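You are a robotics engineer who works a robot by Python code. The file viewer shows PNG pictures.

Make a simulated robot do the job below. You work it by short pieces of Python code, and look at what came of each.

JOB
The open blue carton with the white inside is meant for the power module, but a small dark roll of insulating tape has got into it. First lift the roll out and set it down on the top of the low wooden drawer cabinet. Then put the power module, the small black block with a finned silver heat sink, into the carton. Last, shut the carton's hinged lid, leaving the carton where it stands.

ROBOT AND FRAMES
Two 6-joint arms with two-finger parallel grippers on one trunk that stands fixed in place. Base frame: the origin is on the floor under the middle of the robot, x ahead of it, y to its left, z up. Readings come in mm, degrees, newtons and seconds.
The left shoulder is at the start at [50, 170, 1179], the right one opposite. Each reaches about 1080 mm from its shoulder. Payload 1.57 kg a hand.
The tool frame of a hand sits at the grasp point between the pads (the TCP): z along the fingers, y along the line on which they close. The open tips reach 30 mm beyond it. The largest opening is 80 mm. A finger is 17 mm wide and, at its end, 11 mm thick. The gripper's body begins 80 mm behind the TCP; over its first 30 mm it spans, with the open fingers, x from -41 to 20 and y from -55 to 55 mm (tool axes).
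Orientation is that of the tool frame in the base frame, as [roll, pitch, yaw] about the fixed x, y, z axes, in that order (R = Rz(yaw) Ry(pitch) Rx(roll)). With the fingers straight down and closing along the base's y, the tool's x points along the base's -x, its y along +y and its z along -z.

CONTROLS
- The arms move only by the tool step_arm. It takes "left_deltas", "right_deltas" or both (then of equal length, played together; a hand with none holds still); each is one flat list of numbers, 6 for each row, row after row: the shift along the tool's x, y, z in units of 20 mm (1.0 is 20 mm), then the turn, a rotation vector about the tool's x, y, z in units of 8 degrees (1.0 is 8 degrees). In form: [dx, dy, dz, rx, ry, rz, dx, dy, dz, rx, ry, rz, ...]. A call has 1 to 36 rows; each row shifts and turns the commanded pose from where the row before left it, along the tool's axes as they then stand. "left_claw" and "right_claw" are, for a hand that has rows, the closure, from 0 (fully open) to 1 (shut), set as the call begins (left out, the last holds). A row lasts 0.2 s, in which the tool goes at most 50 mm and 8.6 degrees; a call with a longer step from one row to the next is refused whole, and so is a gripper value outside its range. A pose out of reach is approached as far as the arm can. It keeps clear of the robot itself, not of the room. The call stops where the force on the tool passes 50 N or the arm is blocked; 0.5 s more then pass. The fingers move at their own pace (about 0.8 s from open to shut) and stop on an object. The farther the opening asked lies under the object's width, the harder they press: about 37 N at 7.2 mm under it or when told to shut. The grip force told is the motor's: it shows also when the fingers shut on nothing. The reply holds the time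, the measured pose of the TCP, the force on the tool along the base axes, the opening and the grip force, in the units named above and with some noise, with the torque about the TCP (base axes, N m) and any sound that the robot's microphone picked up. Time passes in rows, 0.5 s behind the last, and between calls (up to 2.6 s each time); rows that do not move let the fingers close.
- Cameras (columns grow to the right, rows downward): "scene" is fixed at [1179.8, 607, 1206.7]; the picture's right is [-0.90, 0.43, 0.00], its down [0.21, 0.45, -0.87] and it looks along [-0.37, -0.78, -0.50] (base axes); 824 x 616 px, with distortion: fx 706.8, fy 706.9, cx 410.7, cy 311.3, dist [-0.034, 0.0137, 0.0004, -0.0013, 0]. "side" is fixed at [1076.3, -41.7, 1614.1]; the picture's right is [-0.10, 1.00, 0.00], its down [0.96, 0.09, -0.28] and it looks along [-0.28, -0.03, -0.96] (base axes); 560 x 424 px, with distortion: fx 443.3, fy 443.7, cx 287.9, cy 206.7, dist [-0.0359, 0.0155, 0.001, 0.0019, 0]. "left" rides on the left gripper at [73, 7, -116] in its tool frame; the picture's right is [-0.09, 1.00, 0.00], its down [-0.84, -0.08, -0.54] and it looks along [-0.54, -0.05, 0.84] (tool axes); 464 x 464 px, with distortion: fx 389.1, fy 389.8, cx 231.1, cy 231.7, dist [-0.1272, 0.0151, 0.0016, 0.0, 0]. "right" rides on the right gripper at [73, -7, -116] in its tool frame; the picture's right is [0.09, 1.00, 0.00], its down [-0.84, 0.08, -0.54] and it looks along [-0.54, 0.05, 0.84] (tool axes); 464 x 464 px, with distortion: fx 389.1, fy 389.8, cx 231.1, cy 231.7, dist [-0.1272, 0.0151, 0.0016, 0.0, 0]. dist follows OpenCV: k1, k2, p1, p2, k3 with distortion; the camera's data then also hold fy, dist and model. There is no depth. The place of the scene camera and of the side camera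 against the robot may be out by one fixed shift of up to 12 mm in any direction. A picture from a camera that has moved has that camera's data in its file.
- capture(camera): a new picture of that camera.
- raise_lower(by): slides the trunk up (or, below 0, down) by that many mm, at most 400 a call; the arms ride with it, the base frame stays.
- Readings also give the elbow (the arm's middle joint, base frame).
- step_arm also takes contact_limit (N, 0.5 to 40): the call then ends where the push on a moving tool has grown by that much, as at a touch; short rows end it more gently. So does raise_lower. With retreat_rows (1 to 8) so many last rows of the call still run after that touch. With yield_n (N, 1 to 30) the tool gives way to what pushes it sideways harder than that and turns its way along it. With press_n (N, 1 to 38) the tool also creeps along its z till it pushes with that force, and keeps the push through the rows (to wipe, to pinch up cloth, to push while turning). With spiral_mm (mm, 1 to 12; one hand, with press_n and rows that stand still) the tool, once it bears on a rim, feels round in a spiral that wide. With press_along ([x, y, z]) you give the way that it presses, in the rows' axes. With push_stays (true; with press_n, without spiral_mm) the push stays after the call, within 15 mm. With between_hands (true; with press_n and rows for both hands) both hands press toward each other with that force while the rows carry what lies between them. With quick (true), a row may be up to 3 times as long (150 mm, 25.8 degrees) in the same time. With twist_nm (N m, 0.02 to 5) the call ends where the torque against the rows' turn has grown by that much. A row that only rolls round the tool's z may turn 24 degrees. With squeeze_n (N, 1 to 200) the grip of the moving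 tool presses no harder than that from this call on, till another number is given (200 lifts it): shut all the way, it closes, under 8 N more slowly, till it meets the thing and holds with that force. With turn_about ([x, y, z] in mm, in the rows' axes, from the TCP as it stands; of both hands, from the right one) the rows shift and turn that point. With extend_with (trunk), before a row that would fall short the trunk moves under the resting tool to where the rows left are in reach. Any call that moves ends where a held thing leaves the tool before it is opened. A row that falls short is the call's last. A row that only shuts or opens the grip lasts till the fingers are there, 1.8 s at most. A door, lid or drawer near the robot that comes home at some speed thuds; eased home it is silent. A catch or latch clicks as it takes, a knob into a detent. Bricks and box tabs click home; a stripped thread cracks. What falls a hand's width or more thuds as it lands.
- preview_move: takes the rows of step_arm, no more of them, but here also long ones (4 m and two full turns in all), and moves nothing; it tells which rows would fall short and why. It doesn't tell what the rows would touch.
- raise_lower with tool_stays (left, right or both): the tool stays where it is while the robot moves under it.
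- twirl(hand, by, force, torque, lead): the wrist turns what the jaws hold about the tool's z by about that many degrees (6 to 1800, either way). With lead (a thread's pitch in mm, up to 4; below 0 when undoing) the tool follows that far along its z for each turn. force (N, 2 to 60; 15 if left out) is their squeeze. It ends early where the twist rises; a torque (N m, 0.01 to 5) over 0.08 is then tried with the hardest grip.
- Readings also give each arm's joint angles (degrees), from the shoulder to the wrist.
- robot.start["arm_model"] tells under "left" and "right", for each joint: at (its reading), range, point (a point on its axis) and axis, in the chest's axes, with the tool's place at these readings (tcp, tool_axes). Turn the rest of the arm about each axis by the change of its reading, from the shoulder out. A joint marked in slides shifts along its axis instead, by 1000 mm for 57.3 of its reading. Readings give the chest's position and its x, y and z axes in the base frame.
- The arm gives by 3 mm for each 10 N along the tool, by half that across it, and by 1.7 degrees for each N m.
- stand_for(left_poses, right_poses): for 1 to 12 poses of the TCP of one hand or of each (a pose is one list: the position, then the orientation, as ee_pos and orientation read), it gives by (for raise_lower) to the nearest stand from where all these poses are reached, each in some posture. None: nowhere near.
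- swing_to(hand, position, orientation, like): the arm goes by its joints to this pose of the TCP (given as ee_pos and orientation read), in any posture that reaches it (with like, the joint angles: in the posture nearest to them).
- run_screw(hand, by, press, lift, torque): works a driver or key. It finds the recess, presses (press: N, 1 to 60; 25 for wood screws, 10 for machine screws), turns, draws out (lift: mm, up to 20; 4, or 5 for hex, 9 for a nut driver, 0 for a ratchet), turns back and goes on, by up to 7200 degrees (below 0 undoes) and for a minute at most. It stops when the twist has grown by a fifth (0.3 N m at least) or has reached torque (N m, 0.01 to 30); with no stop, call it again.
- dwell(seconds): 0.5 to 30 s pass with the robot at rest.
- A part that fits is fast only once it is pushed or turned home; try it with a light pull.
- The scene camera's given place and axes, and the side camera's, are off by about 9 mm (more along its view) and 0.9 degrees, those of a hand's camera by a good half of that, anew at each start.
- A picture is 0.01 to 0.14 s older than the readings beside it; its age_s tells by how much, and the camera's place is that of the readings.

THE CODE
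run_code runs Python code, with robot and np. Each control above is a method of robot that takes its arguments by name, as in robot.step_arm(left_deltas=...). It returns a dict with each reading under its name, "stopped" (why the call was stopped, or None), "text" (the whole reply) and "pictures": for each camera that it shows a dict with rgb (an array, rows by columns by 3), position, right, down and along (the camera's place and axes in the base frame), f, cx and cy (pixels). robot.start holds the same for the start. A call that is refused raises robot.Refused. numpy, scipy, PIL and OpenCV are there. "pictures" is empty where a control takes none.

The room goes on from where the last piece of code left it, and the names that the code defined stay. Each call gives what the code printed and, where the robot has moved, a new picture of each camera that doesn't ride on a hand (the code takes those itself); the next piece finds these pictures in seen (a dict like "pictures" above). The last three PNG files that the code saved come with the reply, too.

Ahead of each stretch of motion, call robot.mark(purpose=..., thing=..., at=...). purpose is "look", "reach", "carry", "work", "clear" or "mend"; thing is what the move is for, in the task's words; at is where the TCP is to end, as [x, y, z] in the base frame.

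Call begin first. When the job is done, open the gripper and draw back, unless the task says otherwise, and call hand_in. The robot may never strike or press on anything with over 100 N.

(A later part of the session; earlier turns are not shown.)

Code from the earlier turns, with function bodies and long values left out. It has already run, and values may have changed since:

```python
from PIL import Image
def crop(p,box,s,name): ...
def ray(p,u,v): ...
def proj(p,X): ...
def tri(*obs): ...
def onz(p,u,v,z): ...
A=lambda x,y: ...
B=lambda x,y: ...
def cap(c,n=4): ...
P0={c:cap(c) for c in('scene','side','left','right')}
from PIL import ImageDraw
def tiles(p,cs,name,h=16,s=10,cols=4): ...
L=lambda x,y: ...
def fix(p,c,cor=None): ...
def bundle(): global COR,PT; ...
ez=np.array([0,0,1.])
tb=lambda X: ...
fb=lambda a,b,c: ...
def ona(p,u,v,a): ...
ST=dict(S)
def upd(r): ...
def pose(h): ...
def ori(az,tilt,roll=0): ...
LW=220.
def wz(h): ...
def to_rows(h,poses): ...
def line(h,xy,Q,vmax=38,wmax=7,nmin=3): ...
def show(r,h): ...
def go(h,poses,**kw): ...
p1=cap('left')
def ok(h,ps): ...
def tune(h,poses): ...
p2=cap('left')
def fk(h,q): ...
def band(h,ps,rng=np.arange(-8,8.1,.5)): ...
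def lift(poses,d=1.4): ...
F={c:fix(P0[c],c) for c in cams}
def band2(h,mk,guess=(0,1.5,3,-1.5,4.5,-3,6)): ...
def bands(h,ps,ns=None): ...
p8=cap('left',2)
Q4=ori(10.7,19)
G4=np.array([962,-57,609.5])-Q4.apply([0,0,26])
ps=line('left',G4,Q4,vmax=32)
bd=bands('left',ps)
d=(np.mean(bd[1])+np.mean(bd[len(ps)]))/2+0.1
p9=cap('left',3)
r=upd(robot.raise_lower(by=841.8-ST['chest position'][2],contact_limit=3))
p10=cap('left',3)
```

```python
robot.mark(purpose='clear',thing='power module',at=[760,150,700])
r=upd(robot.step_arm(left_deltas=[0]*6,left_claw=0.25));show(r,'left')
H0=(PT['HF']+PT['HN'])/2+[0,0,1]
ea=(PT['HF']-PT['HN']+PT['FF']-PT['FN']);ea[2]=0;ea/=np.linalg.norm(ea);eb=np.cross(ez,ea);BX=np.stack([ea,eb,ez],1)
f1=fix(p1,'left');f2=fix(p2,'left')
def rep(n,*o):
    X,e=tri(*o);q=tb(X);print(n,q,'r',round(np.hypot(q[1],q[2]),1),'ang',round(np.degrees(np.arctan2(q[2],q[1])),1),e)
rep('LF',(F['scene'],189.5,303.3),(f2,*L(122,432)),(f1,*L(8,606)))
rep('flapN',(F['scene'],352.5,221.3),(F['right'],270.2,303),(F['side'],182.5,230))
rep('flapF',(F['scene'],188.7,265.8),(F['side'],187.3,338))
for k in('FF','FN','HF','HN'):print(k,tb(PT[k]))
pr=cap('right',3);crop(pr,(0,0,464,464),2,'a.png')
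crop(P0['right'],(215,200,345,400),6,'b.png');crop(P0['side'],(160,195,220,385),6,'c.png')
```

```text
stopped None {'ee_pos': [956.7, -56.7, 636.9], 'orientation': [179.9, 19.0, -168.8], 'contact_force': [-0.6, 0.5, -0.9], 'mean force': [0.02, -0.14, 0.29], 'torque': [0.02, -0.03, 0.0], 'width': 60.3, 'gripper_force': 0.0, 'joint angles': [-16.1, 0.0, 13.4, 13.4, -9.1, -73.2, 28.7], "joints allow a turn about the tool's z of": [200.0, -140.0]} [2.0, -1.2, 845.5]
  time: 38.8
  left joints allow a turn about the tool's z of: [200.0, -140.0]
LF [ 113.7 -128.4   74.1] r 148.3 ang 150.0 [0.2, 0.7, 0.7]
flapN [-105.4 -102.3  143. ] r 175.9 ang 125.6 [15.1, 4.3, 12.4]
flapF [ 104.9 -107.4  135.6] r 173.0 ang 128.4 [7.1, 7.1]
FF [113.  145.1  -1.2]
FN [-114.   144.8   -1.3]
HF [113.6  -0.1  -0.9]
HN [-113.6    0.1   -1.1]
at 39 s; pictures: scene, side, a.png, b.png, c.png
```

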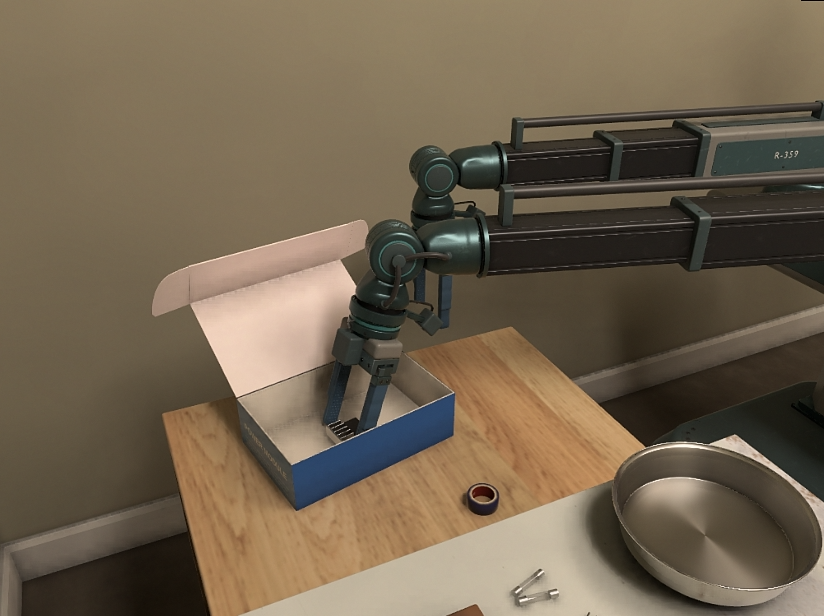

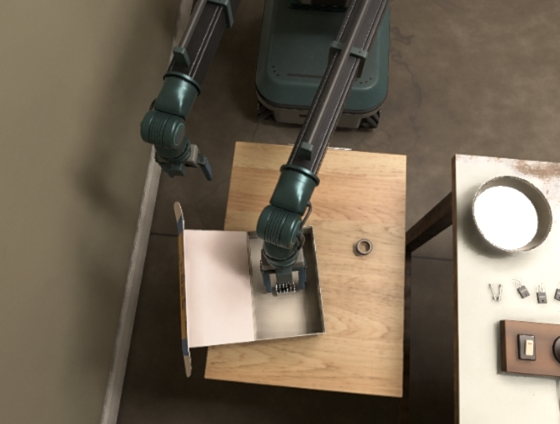

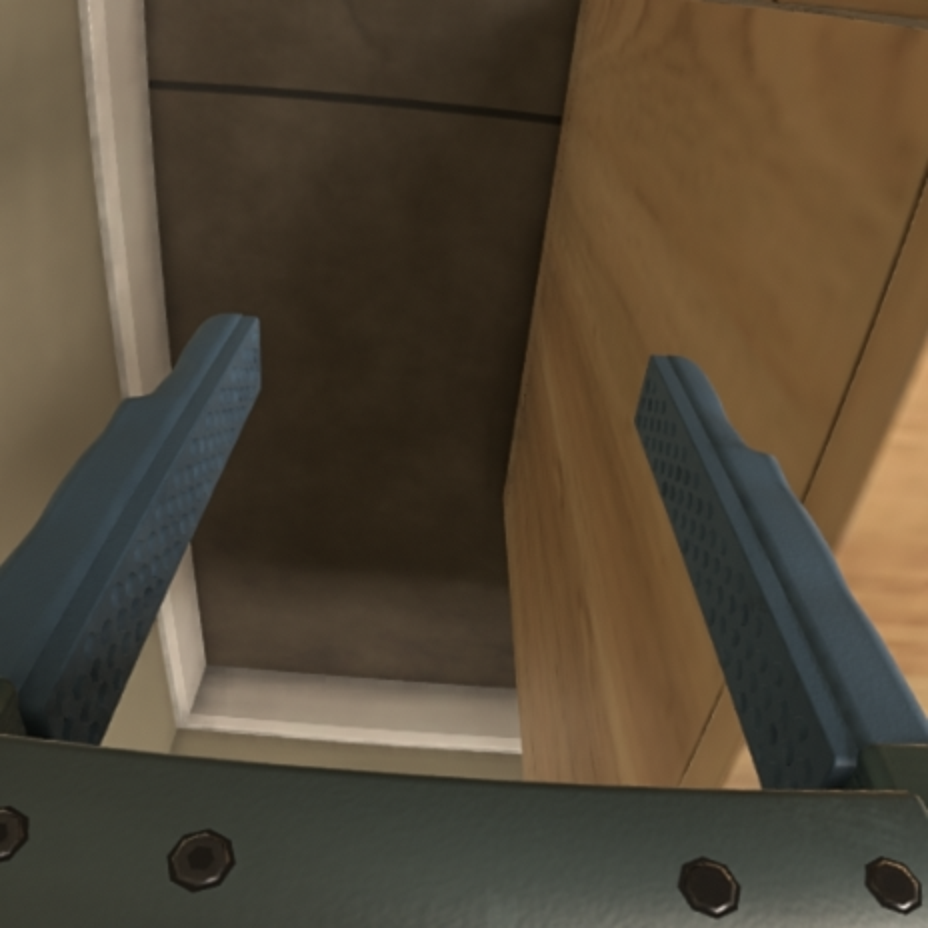

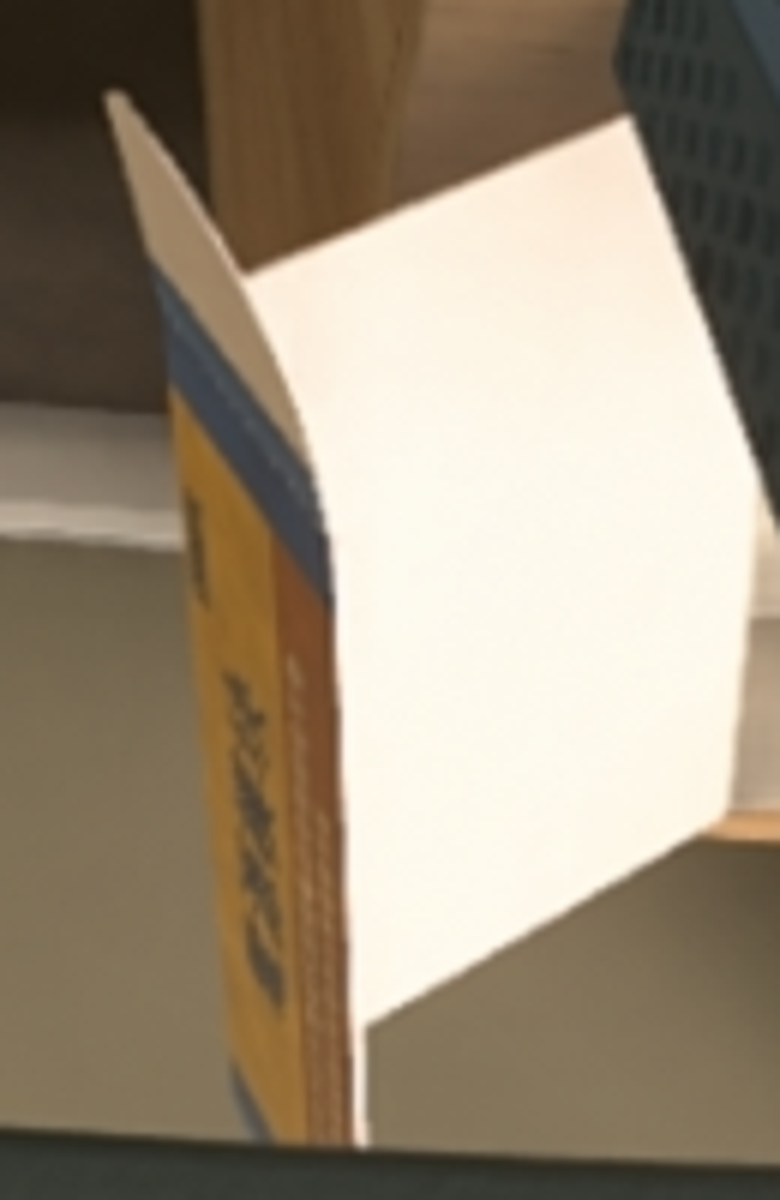

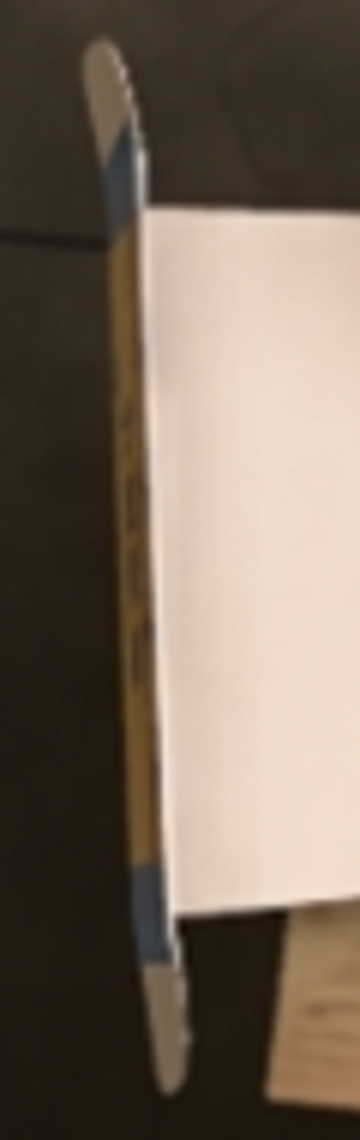

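```python
rep('flapN',(F['scene'],352.5,221.3),(F['right'],266.5,278.7),(F['side'],181.2,214.2))
rep('flapF',(F['scene'],188.7,265.8),(F['side'],187.8,355.3))
from scipy.spatial import cKDTree
def boxpts(x,y,z,s=4):
    g=[np.linspace(a,b,max(2,int(abs(b-a)/s)+1)) for a,b in(x,y,z)]
    P=np.stack(np.meshgrid(*g,indexing='ij'),-1);m=np.zeros(P.shape[:3],bool)
    m[[0,-1]]=1;m[:,[0,-1]]=1;m[:,:,[0,-1]]=1;return P[m]
def hand(w,h):
    f=np.vstack([boxpts((-8.5,8.5),(sg*w/2,sg*(w/2+t)),z,2) for sg in(1,-1) for t,z in((11,(0,30)),(16,(-80,0)))])
    b=np.vstack([boxpts((-41,20),(-55,55),(-110,-80),6),boxpts((-41,40),(-45,45),(-265,-110),8),boxpts((50,98),(-28,28),(-142,-92),6)])
    return f,b
def lidpts(th):
    t=np.radians(th);u=np.array([0,np.cos(t),np.sin(t)]);n=np.array([0,-np.sin(t),np.cos(t)])
    P=[[a,0,0]+u*r_ for a in np.arange(-114,115,3) for r_ in np.arange(0,149,3)]+[[a,0,0]+u*148-n*d for a in np.arange(-168,169,3) for d in np.arange(0,69,3)]
    return np.array(P)
walls=np.array([[a,b,c] for a in np.arange(-114,115,3) for b in(0,145) for c in np.arange(-70,1,3.5)]+[[a,b,c] for a in(-114,114) for b in np.arange(0,146,3) for c in np.arange(-70,1,3.5)])
def clear(h,ps,w,th=150):
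    T=cKDTree(np.vstack([walls,lidpts(th)]));f,b=hand(w,h)
    for p,R in ps:
        W=p-R.apply([0,0,LW]);sh=np.array([50,170 if h=='left' else -170])
        print(p,'tip',tb(p+R.apply([0,0,30])),'fing %.0f body %.0f'%(T.query(tb(p+R.apply(f)))[0].min(),T.query(tb(p+R.apply(b)))[0].min()),'W',W[:2],'reach %.0f'%np.linalg.norm(W[:2]-sh))
WZ=H0[2]+215;print(H0,WZ,wz('left'),wz('right'))
sm=lambda s:(1-np.cos(np.pi*np.clip(s,0,1)))/2
def left_out(W):
    p,R=pose('left');out=[];n=15
    for i in range(1,n+1):
        s=i/n;t=19+(46-19)*sm(s/.5);k=sm((s-.2)/.8);Ri=ori(11.2*(1-k),t)
        out.append((np.r_[p[:2]+(np.array([790,150])-p[:2])*k,W+Ri.apply([0,0,LW])[2]],Ri))
    return out
clear('left',left_out(WZ),60)
def tip_pose(tipb,az,W):
    X=fb(*tipb);t=np.degrees(np.arccos((W-X[2])/250));R=ori(az,t);return X-R.apply([0,0,30]),R
fc,bc=hand(0,'right')
def lid_limit(p,R):
    q=tb(p+R.apply(np.vstack([fc,bc])));rr=np.hypot(q[:,1],q[:,2]);m=(rr<149)&(abs(q[:,0])<114)
    an=np.degrees(np.arctan2(q[m,2],q[m,1]));an=np.where(an<-90,an+360,an);i=an.argmin();return an[i],rr[m][i],np.vstack([fc,bc])[m][i]
for ph in(166,160,150,140,130,120,100,90,70,50,30,10,4):
    p,R=tip_pose((-15,128*np.cos(np.radians(ph)),128*np.sin(np.radians(ph))),58,WZ)
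    l=lid_limit(p,R);print(ph,l);clear('right',[(p,R)],0,min(150,l[0]))
```

```text
flapN [-126.1 -108.2  136.9] r 174.5 ang 128.3 [0.8, 0.7, 0.9]
flapF [ 120.6 -102.1  141.3] r 174.3 ang 125.8 [6.5, 6.5]
[ 973.6 -128.2  667.6] 882.595931154407 844.9137698083584 844.1996649209234
[956.7 -56.7 676.1] tip [  7.   73.4 -19.7] fing 26 body 62 W [882.3 -71.4] reach 867
[956.7 -56.7 680.8] tip [  8.6  73.5 -14.3] fing 28 body 61 W [870.8 -73.7] reach 856
[956.7 -56.7 688.9] tip [10.9 73.5 -5.1] fing 30 body 59 W [854.3 -77. ] reach 841
[953.9 -53.2 700. ] tip [11.3 77.4  7.5] fing 27 body 59 W [833.4 -76.6] reach 821
[945.5 -42.9 712.2] tip [ 7.3 88.9 21.4] fing 22 body 62 W [808.6 -68.1] reach 795
[932.3 -26.4 722.8] tip [ -1.  107.2  33.4] fing 28 body 69 W [783.2 -51.5] reach 766
[915.  -5. 729.] tip [-13.2 131.   40.4] fing 38 body 78 W [759.2 -28. ] reach 736
[894.9  19.9 729.8] tip [-28.2 158.7  41.3] fing 39 body 90 W [737.9   0.5] reach 708
[873.4  46.6 729.8] tip [-44.4 188.5  41.3] fing 35 body 106 W [715.9  31.2] reach 680
[851.8  73.4 729.8] tip [-60.7 218.3  41.3] fing 48 body 117 W [693.9  61.9] reach 653
[831.7  98.3 729.8] tip [-75.9 246.   41.3] fing 71 body 134 W [673.6  90.6] reach 629
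[814.4 119.7 729.8] tip [-88.9 269.8  41.3] fing 92 body 154 W [656.2 115.2] reach 609
[801.2 136.2 729.8] tip [-98.9 288.1  41.3] fing 110 body 171 W [642.9 134.1] reach 594
[792.8 146.5 729.8] tip [-105.2  299.6   41.3] fing 121 body 182 W [634.6 146. ] reach 585
[790.  150.  729.8] tip [-107.4  303.5   41.3] fing 125 body 186 W [631.7 150. ] reach 582
166 (np.float64(152.11660378057897), np.float64(147.7719917210132), array([ -8.5,  16. , -14. ]))
[ 971.3 -270.2  720.6] tip [ -15.  -124.2   31. ] fing 5 body 25 W [ 892.4 -396.5] reach 872
160 (np.float64(148.56057328169527), np.float64(148.32822320906493), array([ -8.5,  16. , -10. ]))
[ 969.7 -267.7  731.9] tip [ -15.  -120.3   43.8] fing 1 body 33 W [ 884.8 -403.6] reach 867
150 (np.float64(141.82127162870302), np.float64(147.72353200659504), array([-8.5, 16. , -4. ]))
[ 966.9 -260.1  749.7] tip [ -15.  -110.9   64. ] fing 0 body 38 W [ 874.  -408.8] reach 858
140 (np.float64(134.2136735963383), np.float64(147.0633828199884), array([-8.5, 16. ,  0. ]))
[ 963.7 -248.8  765.8] tip [-15.  -98.1  82.3] fing 1 body 38 W [ 864.9 -407. ] reach 849
130 (np.float64(124.25504441483693), np.float64(127.72076619853128), array([-8.5, 11. , 30. ]))
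[ 960.2 -234.3  779.7] tip [-15.  -82.3  98.1] fing 1 body 41 W [ 857.1 -399.2] reach 839
120 (np.float64(114.45780558079417), np.float64(130.26794469824085), array([-8.5, 11. , 30. ]))
[ 956.4 -217.   790.9] tip [-15.  -64.  110.9] fing 1 body 44 W [ 850.4 -386.6] reach 829
100 (np.float64(95.3465542404304), np.float64(134.58477603732828), array([-8.5, 11. , 30. ]))
[ 948.2 -176.6  804.3] tip [-15.  -22.2 126.1] fing 0 body 50 W [ 839.2 -350.9] reach 810
90 (np.float64(85.94549243774637), np.float64(136.30985479744388), array([-8.5, 11. , 30. ]))
[ 944.  -154.8  806. ] tip [-15.  -0. 128.] fing 1 body 52 W [ 834.7 -329.7] reach 801
70 (np.float64(66.50019409230715), np.float64(122.58105495987179), array([ 8.5, 11. , 30. ]))
[ 936.  -111.5  799.2] tip [-15.   43.8 120.3] fing 1 body 58 W [ 828.1 -284.1] reach 786
50 (np.float64(46.201259792387724), np.float64(125.44210363868821), array([ 8.5, 11. , 30. ]))
[929.5 -72.6 779.7] tip [-15.   82.3  98.1] fing 1 body 61 W [ 826.5 -237.5] reach 779
30 (np.float64(26.5460967975206), np.float64(128.04513199155562), array([ 8.5, 11. , 30. ]))
[925.6 -42.3 749.7] tip [-15.  110.9  64. ] fing 1 body 54 W [ 832.6 -191. ] reach 783
10 (np.float64(7.443202242572697), np.float64(129.80073943275167), array([ 8.5, 11. , 30. ]))
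[925.3 -23.3 713. ] tip [-15.  126.1  22.2] fing 1 body 52 W [ 851.  -142.1] reach 802
4 (np.float64(1.8135068744370642), np.float64(130.0728950454334), array([ 8.5, 11. , 30. ]))
[926.1 -19.9 701.3] tip [-15.  127.7   8.9] fing 1 body 53 W [ 860.1 -125.5] reach 811
at 39 s; pictures: none, as the robot has not moved
```

```python
def tune(h,ps,step=5):
    n=len(ps);kn=[1]+list(range(5,n-1,step))+[n];ks=[];ds=[];log=[]
    for k in kn:
        def mk(d):
            o=np.interp(np.arange(1,k+1),ks+[k],ds+[d]);return [(p+[0,0,oi],R) for (p,R),oi in zip(ps,o)]
        g0=ds[-1] if ds else 0
        b=band2(h,mk,guess=[g0+x for x in(0,1.5,-1.5,3,-3)])
        assert b,(k,log,robot.preview_move(**{h+'_deltas':to_rows(h,mk(g0))})['text'])
        ks.append(k);ds.append(float(np.mean(b)));log.append((k,b))
    print(log)
    back=np.clip((ds[1]-ds[0])/2,0,1.3)
    o=np.interp(np.arange(1,n+1),ks,[ds[0]]+[d-back for d in ds[1:]])
    return [(p+[0,0,oi],R) for (p,R),oi in zip(ps,o)]
robot.mark(purpose='clear',thing='power module',at=[790,150,730])
r=upd(robot.raise_lower(by=38));show(r,'left')
r=go('left',tune('left',left_out(wz('left'))))
```

```text
stopped None {'ee_pos': [955.6, -58.5, 673.1], 'orientation': [179.9, 19.1, -168.8], 'contact_force': [0.0, -0.4, -1.2], 'torque': [0.0, -0.02, -0.01], 'width': 60.3, 'gripper_force': 0.0, 'joint angles': [-16.1, 0.0, 13.4, 13.4, -9.2, -73.1, 28.7]} [1.7, 1.0, 883.2]
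  time: 39.9
[(1, [-4.1, 2.5]), (5, [-1.9, 4.1]), (10, [-2.6, 3.8]), (15, [-4.3, 2.3])]
stopped None {'ee_pos': [788.7, 151.7, 729.7], 'orientation': [-180.0, 45.9, -179.7], 'contact_force': [0.2, 0.1, 0.2], 'torque': [0.02, 0.03, 0.0], 'width': 60.3, 'gripper_force': 0.1, 'joint angles': [-1.8, 0.0, 5.2, 5.2, -2.2, -44.0, 3.1], "joints allow a turn about the tool's z of": [170.0, -170.0]} [1.4, 1.3, 883.2]
  time: 43.4
  left joints allow a turn about the tool's z of: [170.0, -170.0]
at 43 s; pictures: scene, side
```

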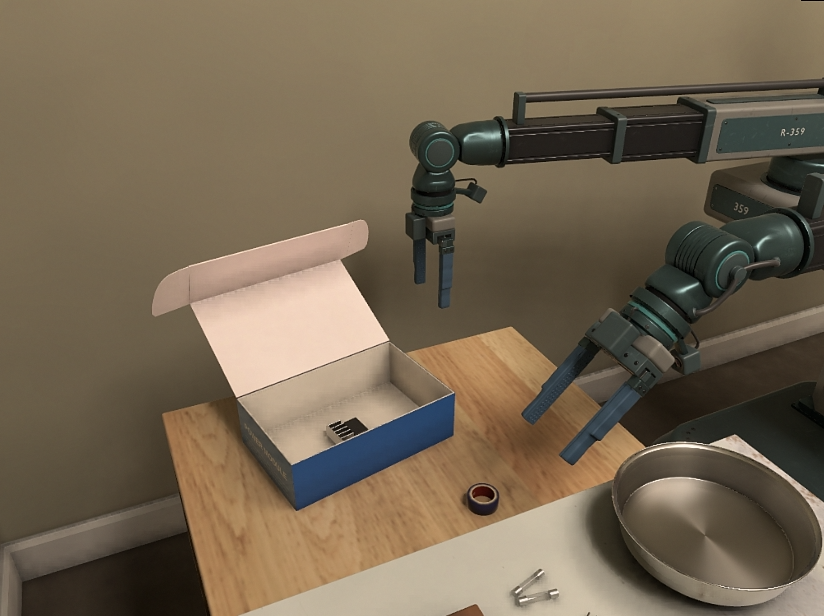

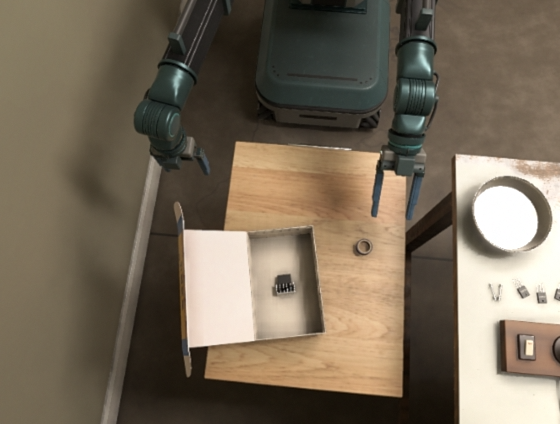

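```python
WR=wz('right');print(WR)
WR=882.3
arc=lambda ph,rho=128,a=-15:(a,rho*np.cos(np.radians(ph)),rho*np.sin(np.radians(ph)))
pe,Re=tip_pose(arc(171,130),58,WR);print(pe)
def right_in():
    p,R=pose('right');W=wz('right');n=15;out=[]
    te=np.degrees(np.arccos(-Re.apply([0,0,1])[2]))
    C=np.array([p[:2],[780,-410],[930,-420],pe[:2]])
    for i in range(1,n+1):
        s=sm(i/n);xy=(1-s)**3*C[0]+3*s*(1-s)**2*C[1]+3*s*s*(1-s)*C[2]+s**3*C[3]
        Ri=ori(58*s,te*s**1.5);out.append((np.r_[xy,W+Ri.apply([0,0,LW])[2]],Ri))
    return out
ps=right_in();clear('right',ps,0)
rw=np.array(to_rows('right',ps)).reshape(-1,6);print(np.linalg.norm(rw[:,:3],axis=1)*20,np.linalg.norm(rw[:,3:],axis=1)*8)
```

```text
882.2996649209233
[ 972.8 -273.1  711.3]
[ 719.9 -308.9  662.3] tip [-283.  -130.3  -35.3] fing 104 body 67 W [ 719.7 -308.9] reach 684
[ 726.3 -318.5  662.3] tip [-278.2 -141.   -35.3] fing 100 body 64 W [ 725.  -318.6] reach 691
[ 737.9 -332.8  662.3] tip [-269.2 -157.2  -35.2] fing 94 body 58 W [ 733.5 -333.2] reach 703
[ 755.  -349.3  662.5] tip [-254.6 -176.6  -35. ] fing 89 body 50 W [ 745.1 -351. ] reach 718
[ 777.9 -365.2  663.1] tip [-234.  -196.2  -34.4] fing 85 body 40 W [ 759.8 -369.9] reach 737
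[ 805.7 -377.4  664.4] tip [-207.4 -212.9  -32.9] fing 85 body 36 W [ 777.2 -387.8] reach 759
[ 836.6 -383.4  666.9] tip [-176.3 -223.7  -30.1] fing 87 body 40 W [ 796.6 -402.9] reach 782
[ 868.3 -381.7  670.8] tip [-143.  -226.4  -25.6] fing 90 body 47 W [ 817.  -413.8] reach 805
[ 898.1 -371.7  676.4] tip [-110.2 -220.4  -19.3] fing 89 body 50 W [ 837.  -419.4] reach 826
[ 923.7 -354.8  683.4] tip [ -80.5 -206.5  -11.3] fing 79 body 48 W [ 855.4 -419.6] reach 843
[ 943.6 -333.4  691.2] tip [ -55.9 -187.    -2.4] fing 63 body 43 W [ 871.3 -415. ] reach 857
[ 957.8 -310.9  698.9] tip [ -37.3 -165.6    6.3] fing 44 body 36 W [ 883.8 -407.3] reach 867
[ 966.7 -291.3  705.4] tip [ -24.6 -146.4   13.7] fing 27 body 28 W [ 892.6 -399. ] reach 873
[ 971.4 -277.9  709.7] tip [ -17.3 -133.1   18.6] fing 16 body 23 W [ 897.8 -392.8] reach 877
[ 972.8 -273.1  711.3] tip [ -15.  -128.4   20.3] fing 11 body 20 W [ 899.5 -390.4] reach 878
[ 4.  11.6 18.3 23.8 27.8 30.4 31.7 32.  31.9 31.4 30.3 27.6 22.5 14.9
  5.2] [0.6 1.9 3.1 4.3 5.4 6.3 7.  7.4 7.5 7.2 6.6 5.6 4.2 2.6 0.9]
at 43 s; pictures: none, as the robot has not moved
```

```python
def lidpts(th):
    t=np.radians(th);u=np.array([0,np.cos(t),np.sin(t)]);t2=t-np.radians(77);v=np.array([0,np.cos(t2),np.sin(t2)])
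    P=[[a,0,0]+u*r_ for a in np.arange(-114,115,3) for r_ in np.arange(0,149,3)]+[[a,0,0]+u*148+v*d for a in np.arange(-171,172,3) for d in np.arange(0,69,3)]
    return np.array(P)
arc=lambda ph,rho=128,a=-25:(a,rho*np.cos(np.radians(ph)),rho*np.sin(np.radians(ph)))
pe,Re=tip_pose(arc(169,133),62,WR)
def right_in():
    p,R=pose('right');W=wz('right');n=15;out=[]
    te=np.degrees(np.arccos(-Re.apply([0,0,1])[2]))
    C=np.array([p[:2],[770,-420],[920,-420],pe[:2]])
    for i in range(1,n+1):
        s=sm(i/n);xy=(1-s)**3*C[0]+3*s*(1-s)**2*C[1]+3*s*s*(1-s)*C[2]+s**3*C[3]
        Ri=ori(62*s,te*s**1.3);out.append((np.r_[xy,W+Ri.apply([0,0,LW])[2]],Ri))
    return out
ps=right_in();clear('right',ps,0)
full=ps+[tip_pose(arc(ph),62,wz('right')) for ph in np.linspace(165,3,20)]
psT=tune('right',ps)
print(robot.preview_move(right_deltas=to_rows('right',lift(full,1)))['text'])
```

```text
[ 719.5 -309.2  662.3] tip [-283.3 -130.6  -35.3] fing 102 body 66 W [ 719.1 -309.2] reach 683
[ 725.1 -319.7  662.3] tip [-279.5 -141.9  -35.3] fing 99 body 64 W [ 722.5 -319.8] reach 689
[ 735.3 -335.1  662.4] tip [-271.8 -159.   -35.2] fing 96 body 61 W [ 727.9 -335.9] reach 698
[ 750.8 -352.8  662.8] tip [-258.7 -179.2  -34.7] fing 93 body 54 W [ 736.  -355.5] reach 711
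[ 772.1 -369.5  663.8] tip [-239.5 -199.3  -33.6] fing 92 body 48 W [ 747.3 -376.4] reach 727
[ 798.5 -382.1  665.8] tip [-214.1 -215.8  -31.3] fing 92 body 46 W [ 762.1 -396.3] reach 747
[ 828.5 -388.   669.2] tip [-183.9 -226.1  -27.5] fing 93 body 47 W [ 780.2 -413.4] reach 770
[ 859.5 -385.9  674.1] tip [-151.3 -228.1  -21.9] fing 94 body 52 W [ 800.7 -425.8] reach 793
[ 888.9 -375.6  680.5] tip [-119.  -221.3  -14.6] fing 92 body 55 W [ 822.3 -432.6] reach 816
[ 914.4 -358.5  688.1] tip [ -89.7 -207.    -5.9] fing 81 body 52 W [ 843.2 -433.5] reach 836
[ 934.5 -337.2  696.2] tip [ -65.3 -187.6    3.2] fing 65 body 45 W [ 861.8 -429.3] reach 852
[ 948.8 -315.1  703.8] tip [ -46.9 -166.6   11.9] fing 46 body 36 W [ 877.  -421.9] reach 865
[ 957.9 -296.   710.1] tip [ -34.4 -147.9   19. ] fing 29 body 27 W [ 888.  -413.7] reach 873
[ 962.7 -283.   714.3] tip [ -27.3 -135.1   23.7] fing 18 body 20 W [ 894.6 -407.5] reach 877
[ 964.2 -278.4  715.7] tip [ -25.  -130.6   25.4] fing 14 body 18 W [ 896.7 -405.2] reach 879
Traceback (most recent call last):
  File "code28", line 18, in <module>
    psT=tune('right',ps)
  File "code26", line 9, in tune
    assert b,(k,log,robot.preview_move(**{h+'_deltas':to_rows(h,mk(g0))})['text'])
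           ^
AssertionError: (15, [(1, [-2.7, 2.3]), (5, [-1.3, 3.5]), (10, [-2.4, 3.0])], 'right hand would fall short: row 14 (row 14: joint 2, 3 at its end (1 is at the shoulder); short by 7.0 mm and 1.0 degrees; no clear posture reaches the last pose from here; with extend_with the robot looks for a place from which the rows are in reach)')
at 43 s; pictures: scene, side
```

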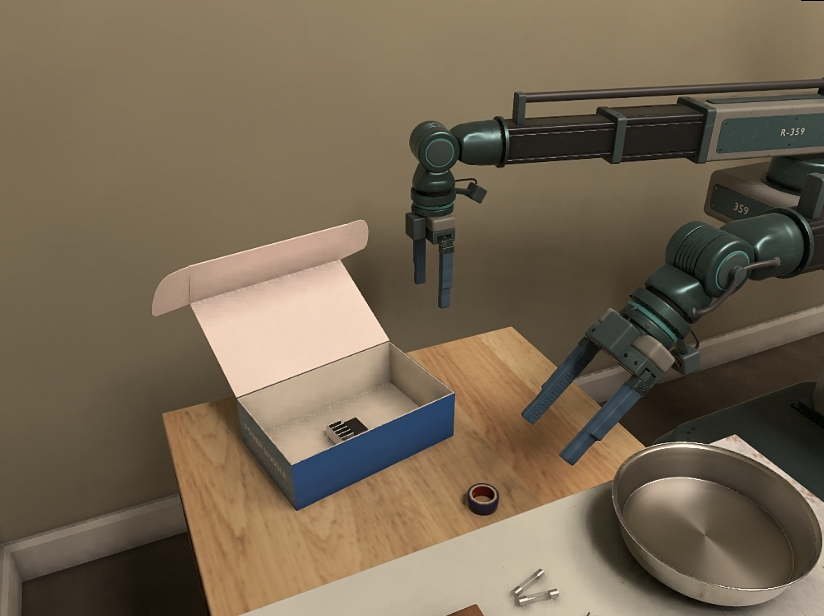

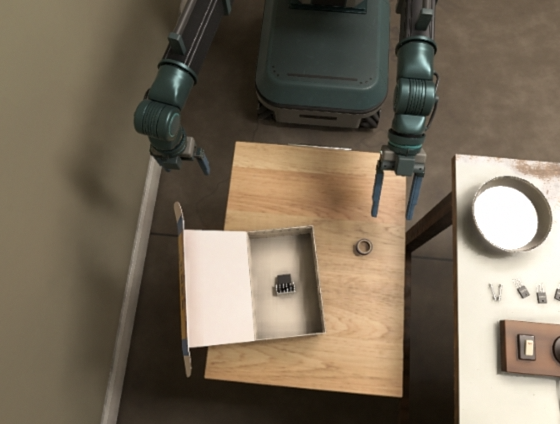

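```python
AZR=58
arc=lambda ph,rho=128,a=-29:(a,rho*np.cos(np.radians(ph)),rho*np.sin(np.radians(ph)))
pe,Re=tip_pose(arc(168,133),AZR,WR)
def right_in():
    p,R=pose('right');W=wz('right');n=15;out=[]
    te=np.degrees(np.arccos(-Re.apply([0,0,1])[2]))
    C=np.array([p[:2],[770,-420],[915,-420],pe[:2]])
    for i in range(1,n+1):
        s=sm(i/n);xy=(1-s)**3*C[0]+3*s*(1-s)**2*C[1]+3*s*s*(1-s)*C[2]+s**3*C[3]
        Ri=ori(AZR*s,te*s**1.3);out.append((np.r_[xy,W+Ri.apply([0,0,LW])[2]],Ri))
    return out
ps=right_in();clear('right',ps[-3:],0)
psT=tune('right',ps)
t=robot.preview_move(right_deltas=to_rows('right',psT+[(p+psT[-1][0]-ps[-1][0],R) for p,R in [tip_pose(arc(ph),AZR,wz('right')) for ph in np.linspace(165,3,20)]]))['text'];print(t)
assert 'every row' in t
robot.mark(purpose='reach',thing="carton's hinged lid",at=pe.tolist())
r=go('right',psT,right_claw=1)
pr=cap('right',3);crop(pr,(0,0,464,464),2,'a.png')
```

```text
[ 952.6 -295.8  711.9] tip [ -38.4 -147.5   21.1] fing 27 body 24 W [ 873.7 -410.5] reach 858
[ 957.4 -282.8  716.2] tip [ -31.3 -134.7   26. ] fing 15 body 17 W [ 879.6 -404.3] reach 862
[ 958.8 -278.3  717.7] tip [ -29.  -130.1   27.7] fing 11 body 14 W [ 881.5 -402. ] reach 863
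[(1, [-2.7, 2.3]), (5, [-1.3, 3.5]), (10, [-2.6, 3.2]), (15, [-4.4, 1.6])]
every row is in reach
stopped None {'ee_pos': [959.3, -281.6, 716.9], 'orientation': [180.0, 41.6, -122.0], 'contact_force': [0.0, 0.0, 0.4], 'torque': [0.0, -0.01, 0.02], 'width': 0.1, 'gripper_force': 28.8, 'joint angles': [15.7, 0.0, 12.9, 13.6, 40.4, -79.2, -77.7], "joints allow a turn about the tool's z of": [250.0, -90.0]} [1.6, 1.2, 883.7]
  time: 47.2
  right joints allow a turn about the tool's z of: [250.0, -90.0]
at 47 s; pictures: scene, side, a.png
```

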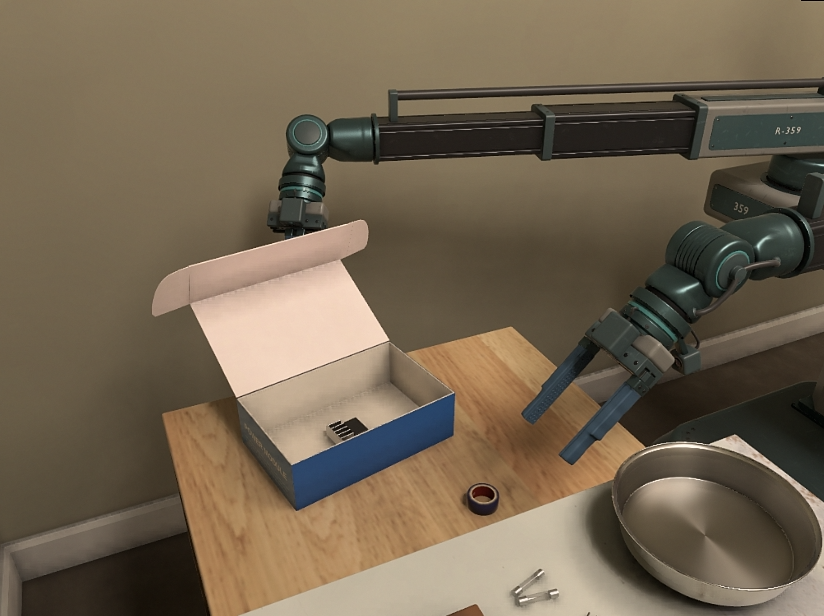

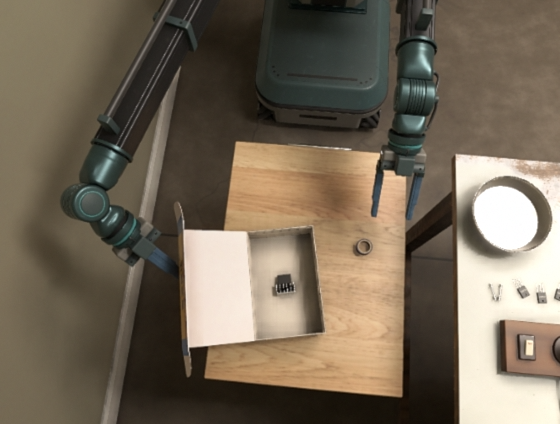

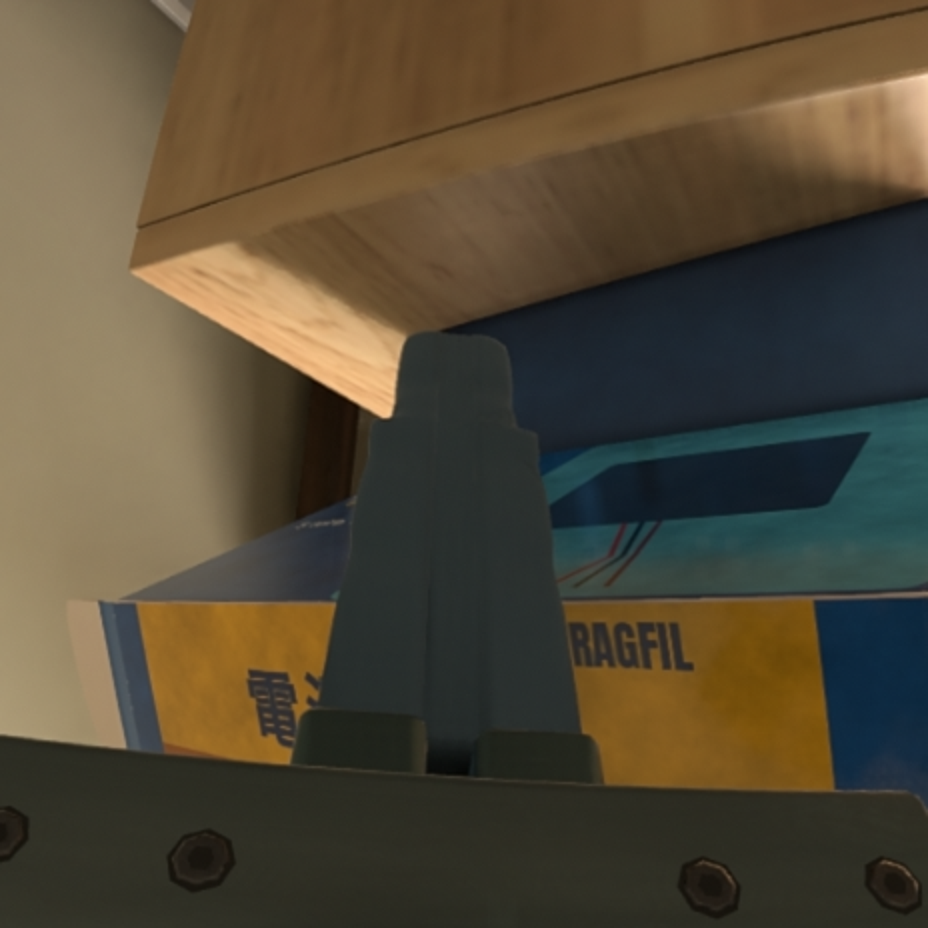

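```python
def arc_path(ph0,ph1,n,rho0,rho1,az=lambda s:AZR):
    W=wz('right');out=[]
    for i in range(1,n+1):
        s=sm(i/n);p,R=tip_pose(arc(ph0+(ph1-ph0)*s,rho0+(rho1-rho0)*min(1,s*4)),az(s),WR);out.append((p+[0,0,W-WR],R))
    return out
ps=arc_path(168,116,12,135,123)
psT=tune('right',ps,step=4)
robot.mark(purpose='work',thing="carton's hinged lid",at=ps[-1][0].tolist())
r=go('right',psT)
def overlay(p,c,th,box,s,name):
    f=fix(p,c);im=Image.fromarray(p['rgb']).crop(box);im=im.resize((im.width*s,im.height*s),Image.BICUBIC);d=ImageDraw.Draw(im)
    t=np.radians(th)
    for col,Xs in(((255,0,0),[PT[k] for k in('FF','FN','HF','HN','FFb','FNb')]),((0,255,0),[fb(a,148*np.cos(t),148*np.sin(t)) for a in(-113.6,113.6)])):
        for u,v in proj(f,Xs):
            x,y=(u-box[0]+.5)*s,(v-box[1]+.5)*s;d.ellipse((x-2,y-2,x+2,y+2),fill=col)
    im.save(name)
th=lid_limit(*pose('right'))[0];print(th)
overlay(cap('scene',2),'scene',th,(140,190,500,550),3,'a.png');overlay(cap('side',2),'side',th,(160,180,380,390),4,'b.png')
```

```text
[(1, [-4.5, 2.5]), (5, [-2.5, 4.1]), (9, [-2.9, 4.3]), (12, [-4.0, 4.0])]
stopped None {'ee_pos': [939.3, -207.8, 789.9], 'orientation': [179.7, 65.2, -122.2], 'contact_force': [0.4, -0.7, -0.7], 'torque': [-0.01, 0.01, -0.01], 'width': 0.1, 'gripper_force': 28.8, 'joint angles': [14.8, 0.0, 11.4, 12.1, 64.1, -74.2, -82.5], "joints allow a turn about the tool's z of": [250.0, -90.0]} [1.6, 1.2, 883.7]
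  time: 50.2
  right joints allow a turn about the tool's z of: [250.0, -90.0]
109.56579535662115
at 50 s; pictures: scene, side, a.png, b.png
```

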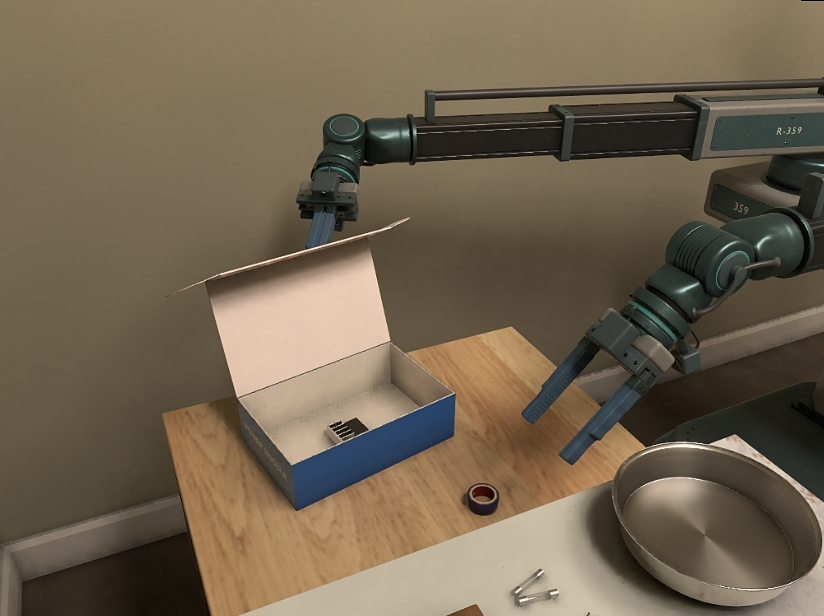

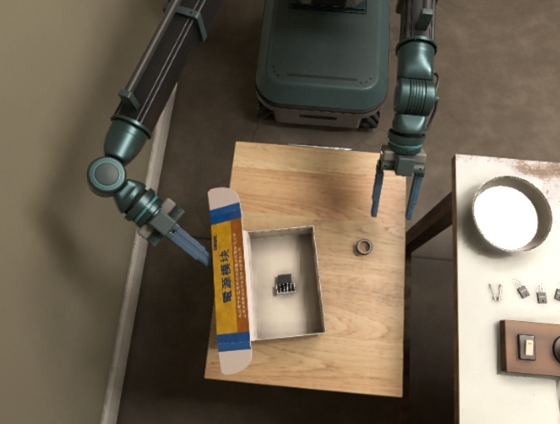

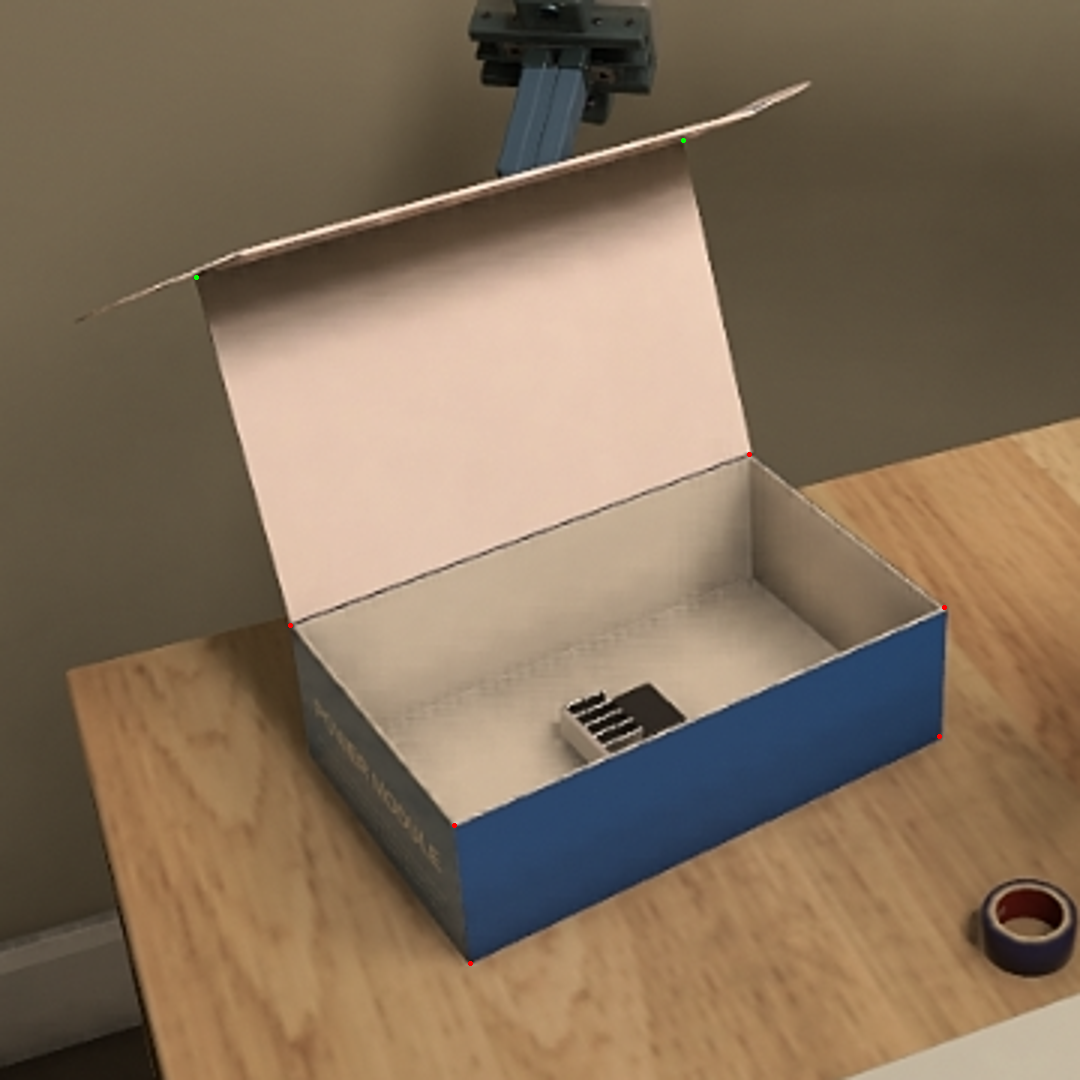

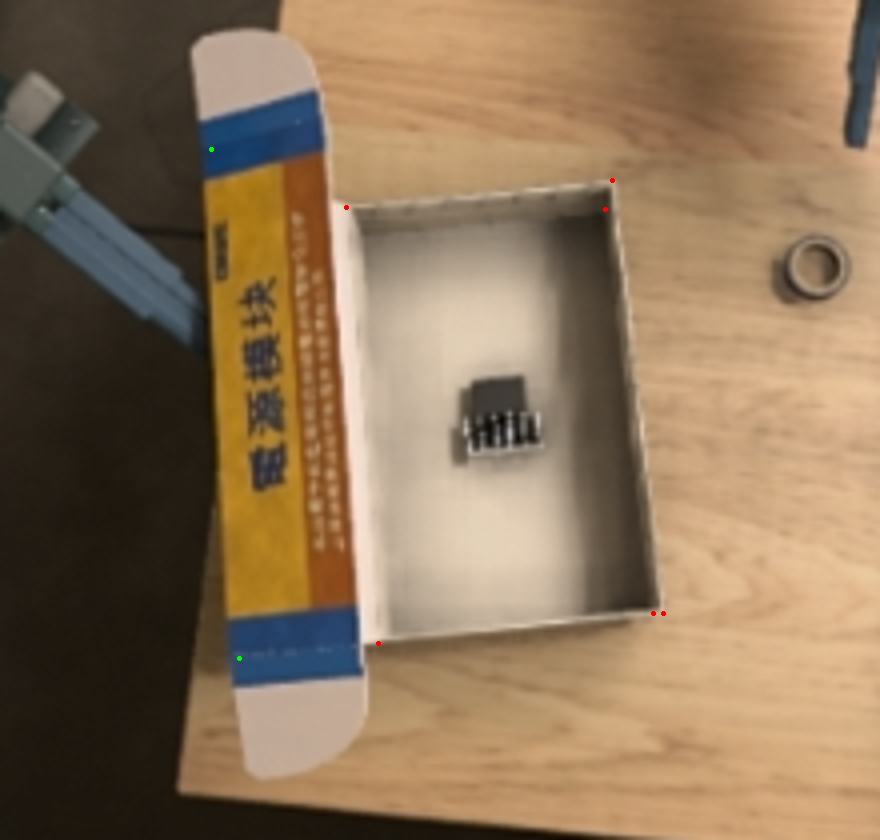

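```python
ps=arc_path(116,96,6,123,127)
psT=tune('right',ps)
robot.mark(purpose='work',thing="carton's hinged lid",at=ps[-1][0].tolist())
r=go('right',psT)
th=lid_limit(*pose('right'))[0];print(th)
overlay(cap('scene',2),'scene',th,(140,190,500,550),3,'a.png')
```

```text
[(1, [-4.7, 4.9]), (6, [-2.0, 5.4])]
stopped None {'ee_pos': [933.6, -168.9, 804.8], 'orientation': [-179.9, 69.4, -122.3], 'contact_force': [0.0, 0.3, -0.5], 'torque': [-0.02, 0.02, 0.02], 'width': 0.1, 'gripper_force': 29.1, 'joint angles': [12.6, 0.0, 10.9, 11.5, 68.3, -71.6, -83.0], "joints allow a turn about the tool's z of": [250.0, -90.0]} [1.6, 1.3, 883.7]
  time: 51.9
  right joints allow a turn about the tool's z of: [250.0, -90.0]
91.01287239337537
at 52 s; pictures: scene, side, a.png
```

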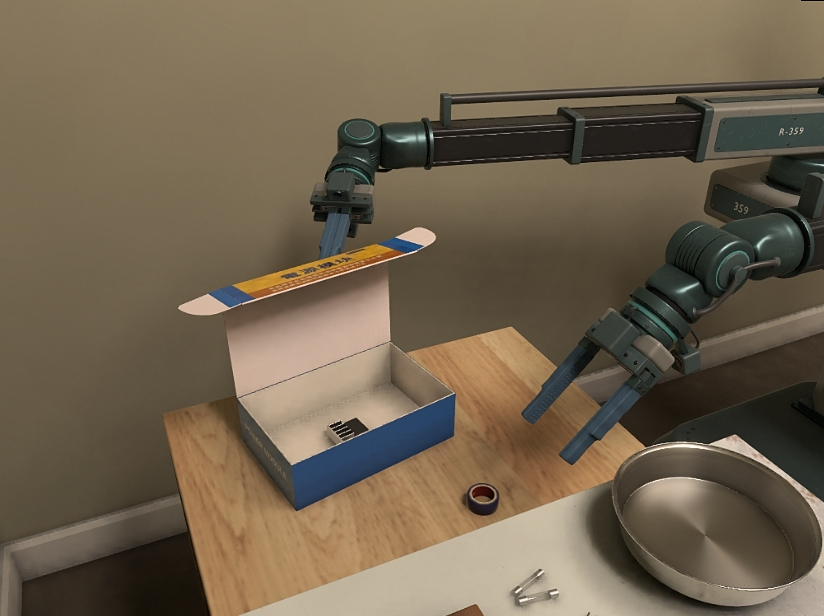

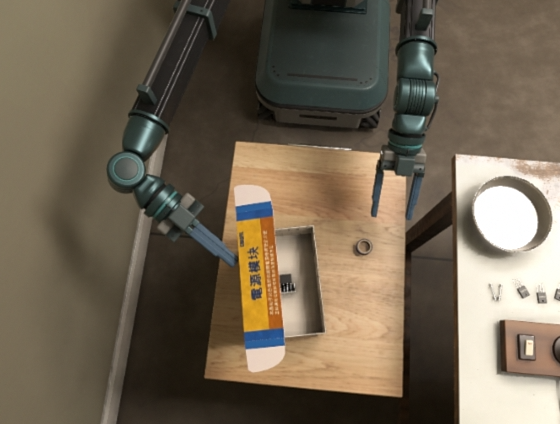

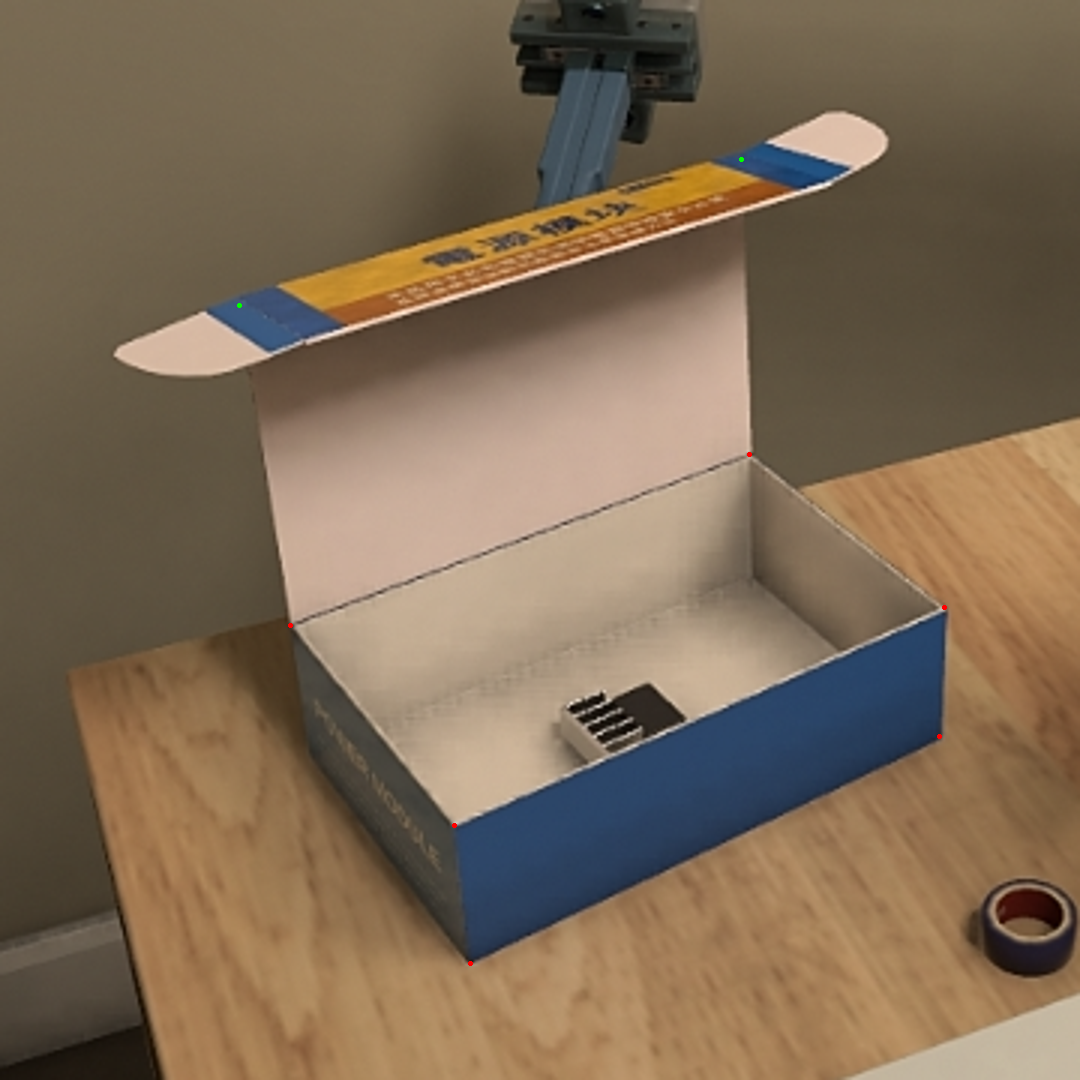

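```python
ps=arc_path(96,10,17,127,126)
psT=tune('right',ps,step=4)
robot.mark(purpose='work',thing="carton's hinged lid",at=ps[-1][0].tolist())
r=go('right',psT)
th=lid_limit(*pose('right'));print(th)
overlay(cap('scene',2),'scene',th[0],(180,260,540,560),3,'a.png');overlay(cap('left',2),'left',th[0],(0,0,464,464),2,'b.png');overlay(cap('right',2),'right',th[0],(0,0,464,464),2,'c.png')
```

```text
[(1, [-4.7, 2.7]), (5, [-2.7, 4.5]), (9, [-2.8, 4.2]), (13, [-3.4, 3.0]), (17, [-3.9, 5.1])]
stopped None {'ee_pos': [912.1, -28.0, 712.4], 'orientation': [-179.7, 39.3, -121.6], 'contact_force': [-0.3, 0.5, -0.4], 'torque': [0.03, 0.0, 0.02], 'width': 0.1, 'gripper_force': 29.0, 'joint angles': [-1.7, 0.0, 10.8, 11.4, 34.4, -69.3, -63.1], "joints allow a turn about the tool's z of": [230.0, -110.0]} [1.6, 1.5, 883.7]
  time: 55.6
  right joints allow a turn about the tool's z of: [230.0, -110.0]
  heard: thud
(np.float64(7.287363741851602), np.float64(127.40561650232337), array([ 8.5, 11. , 30. ]))
at 56 s; pictures: scene, side, a.png, b.png, c.png
```

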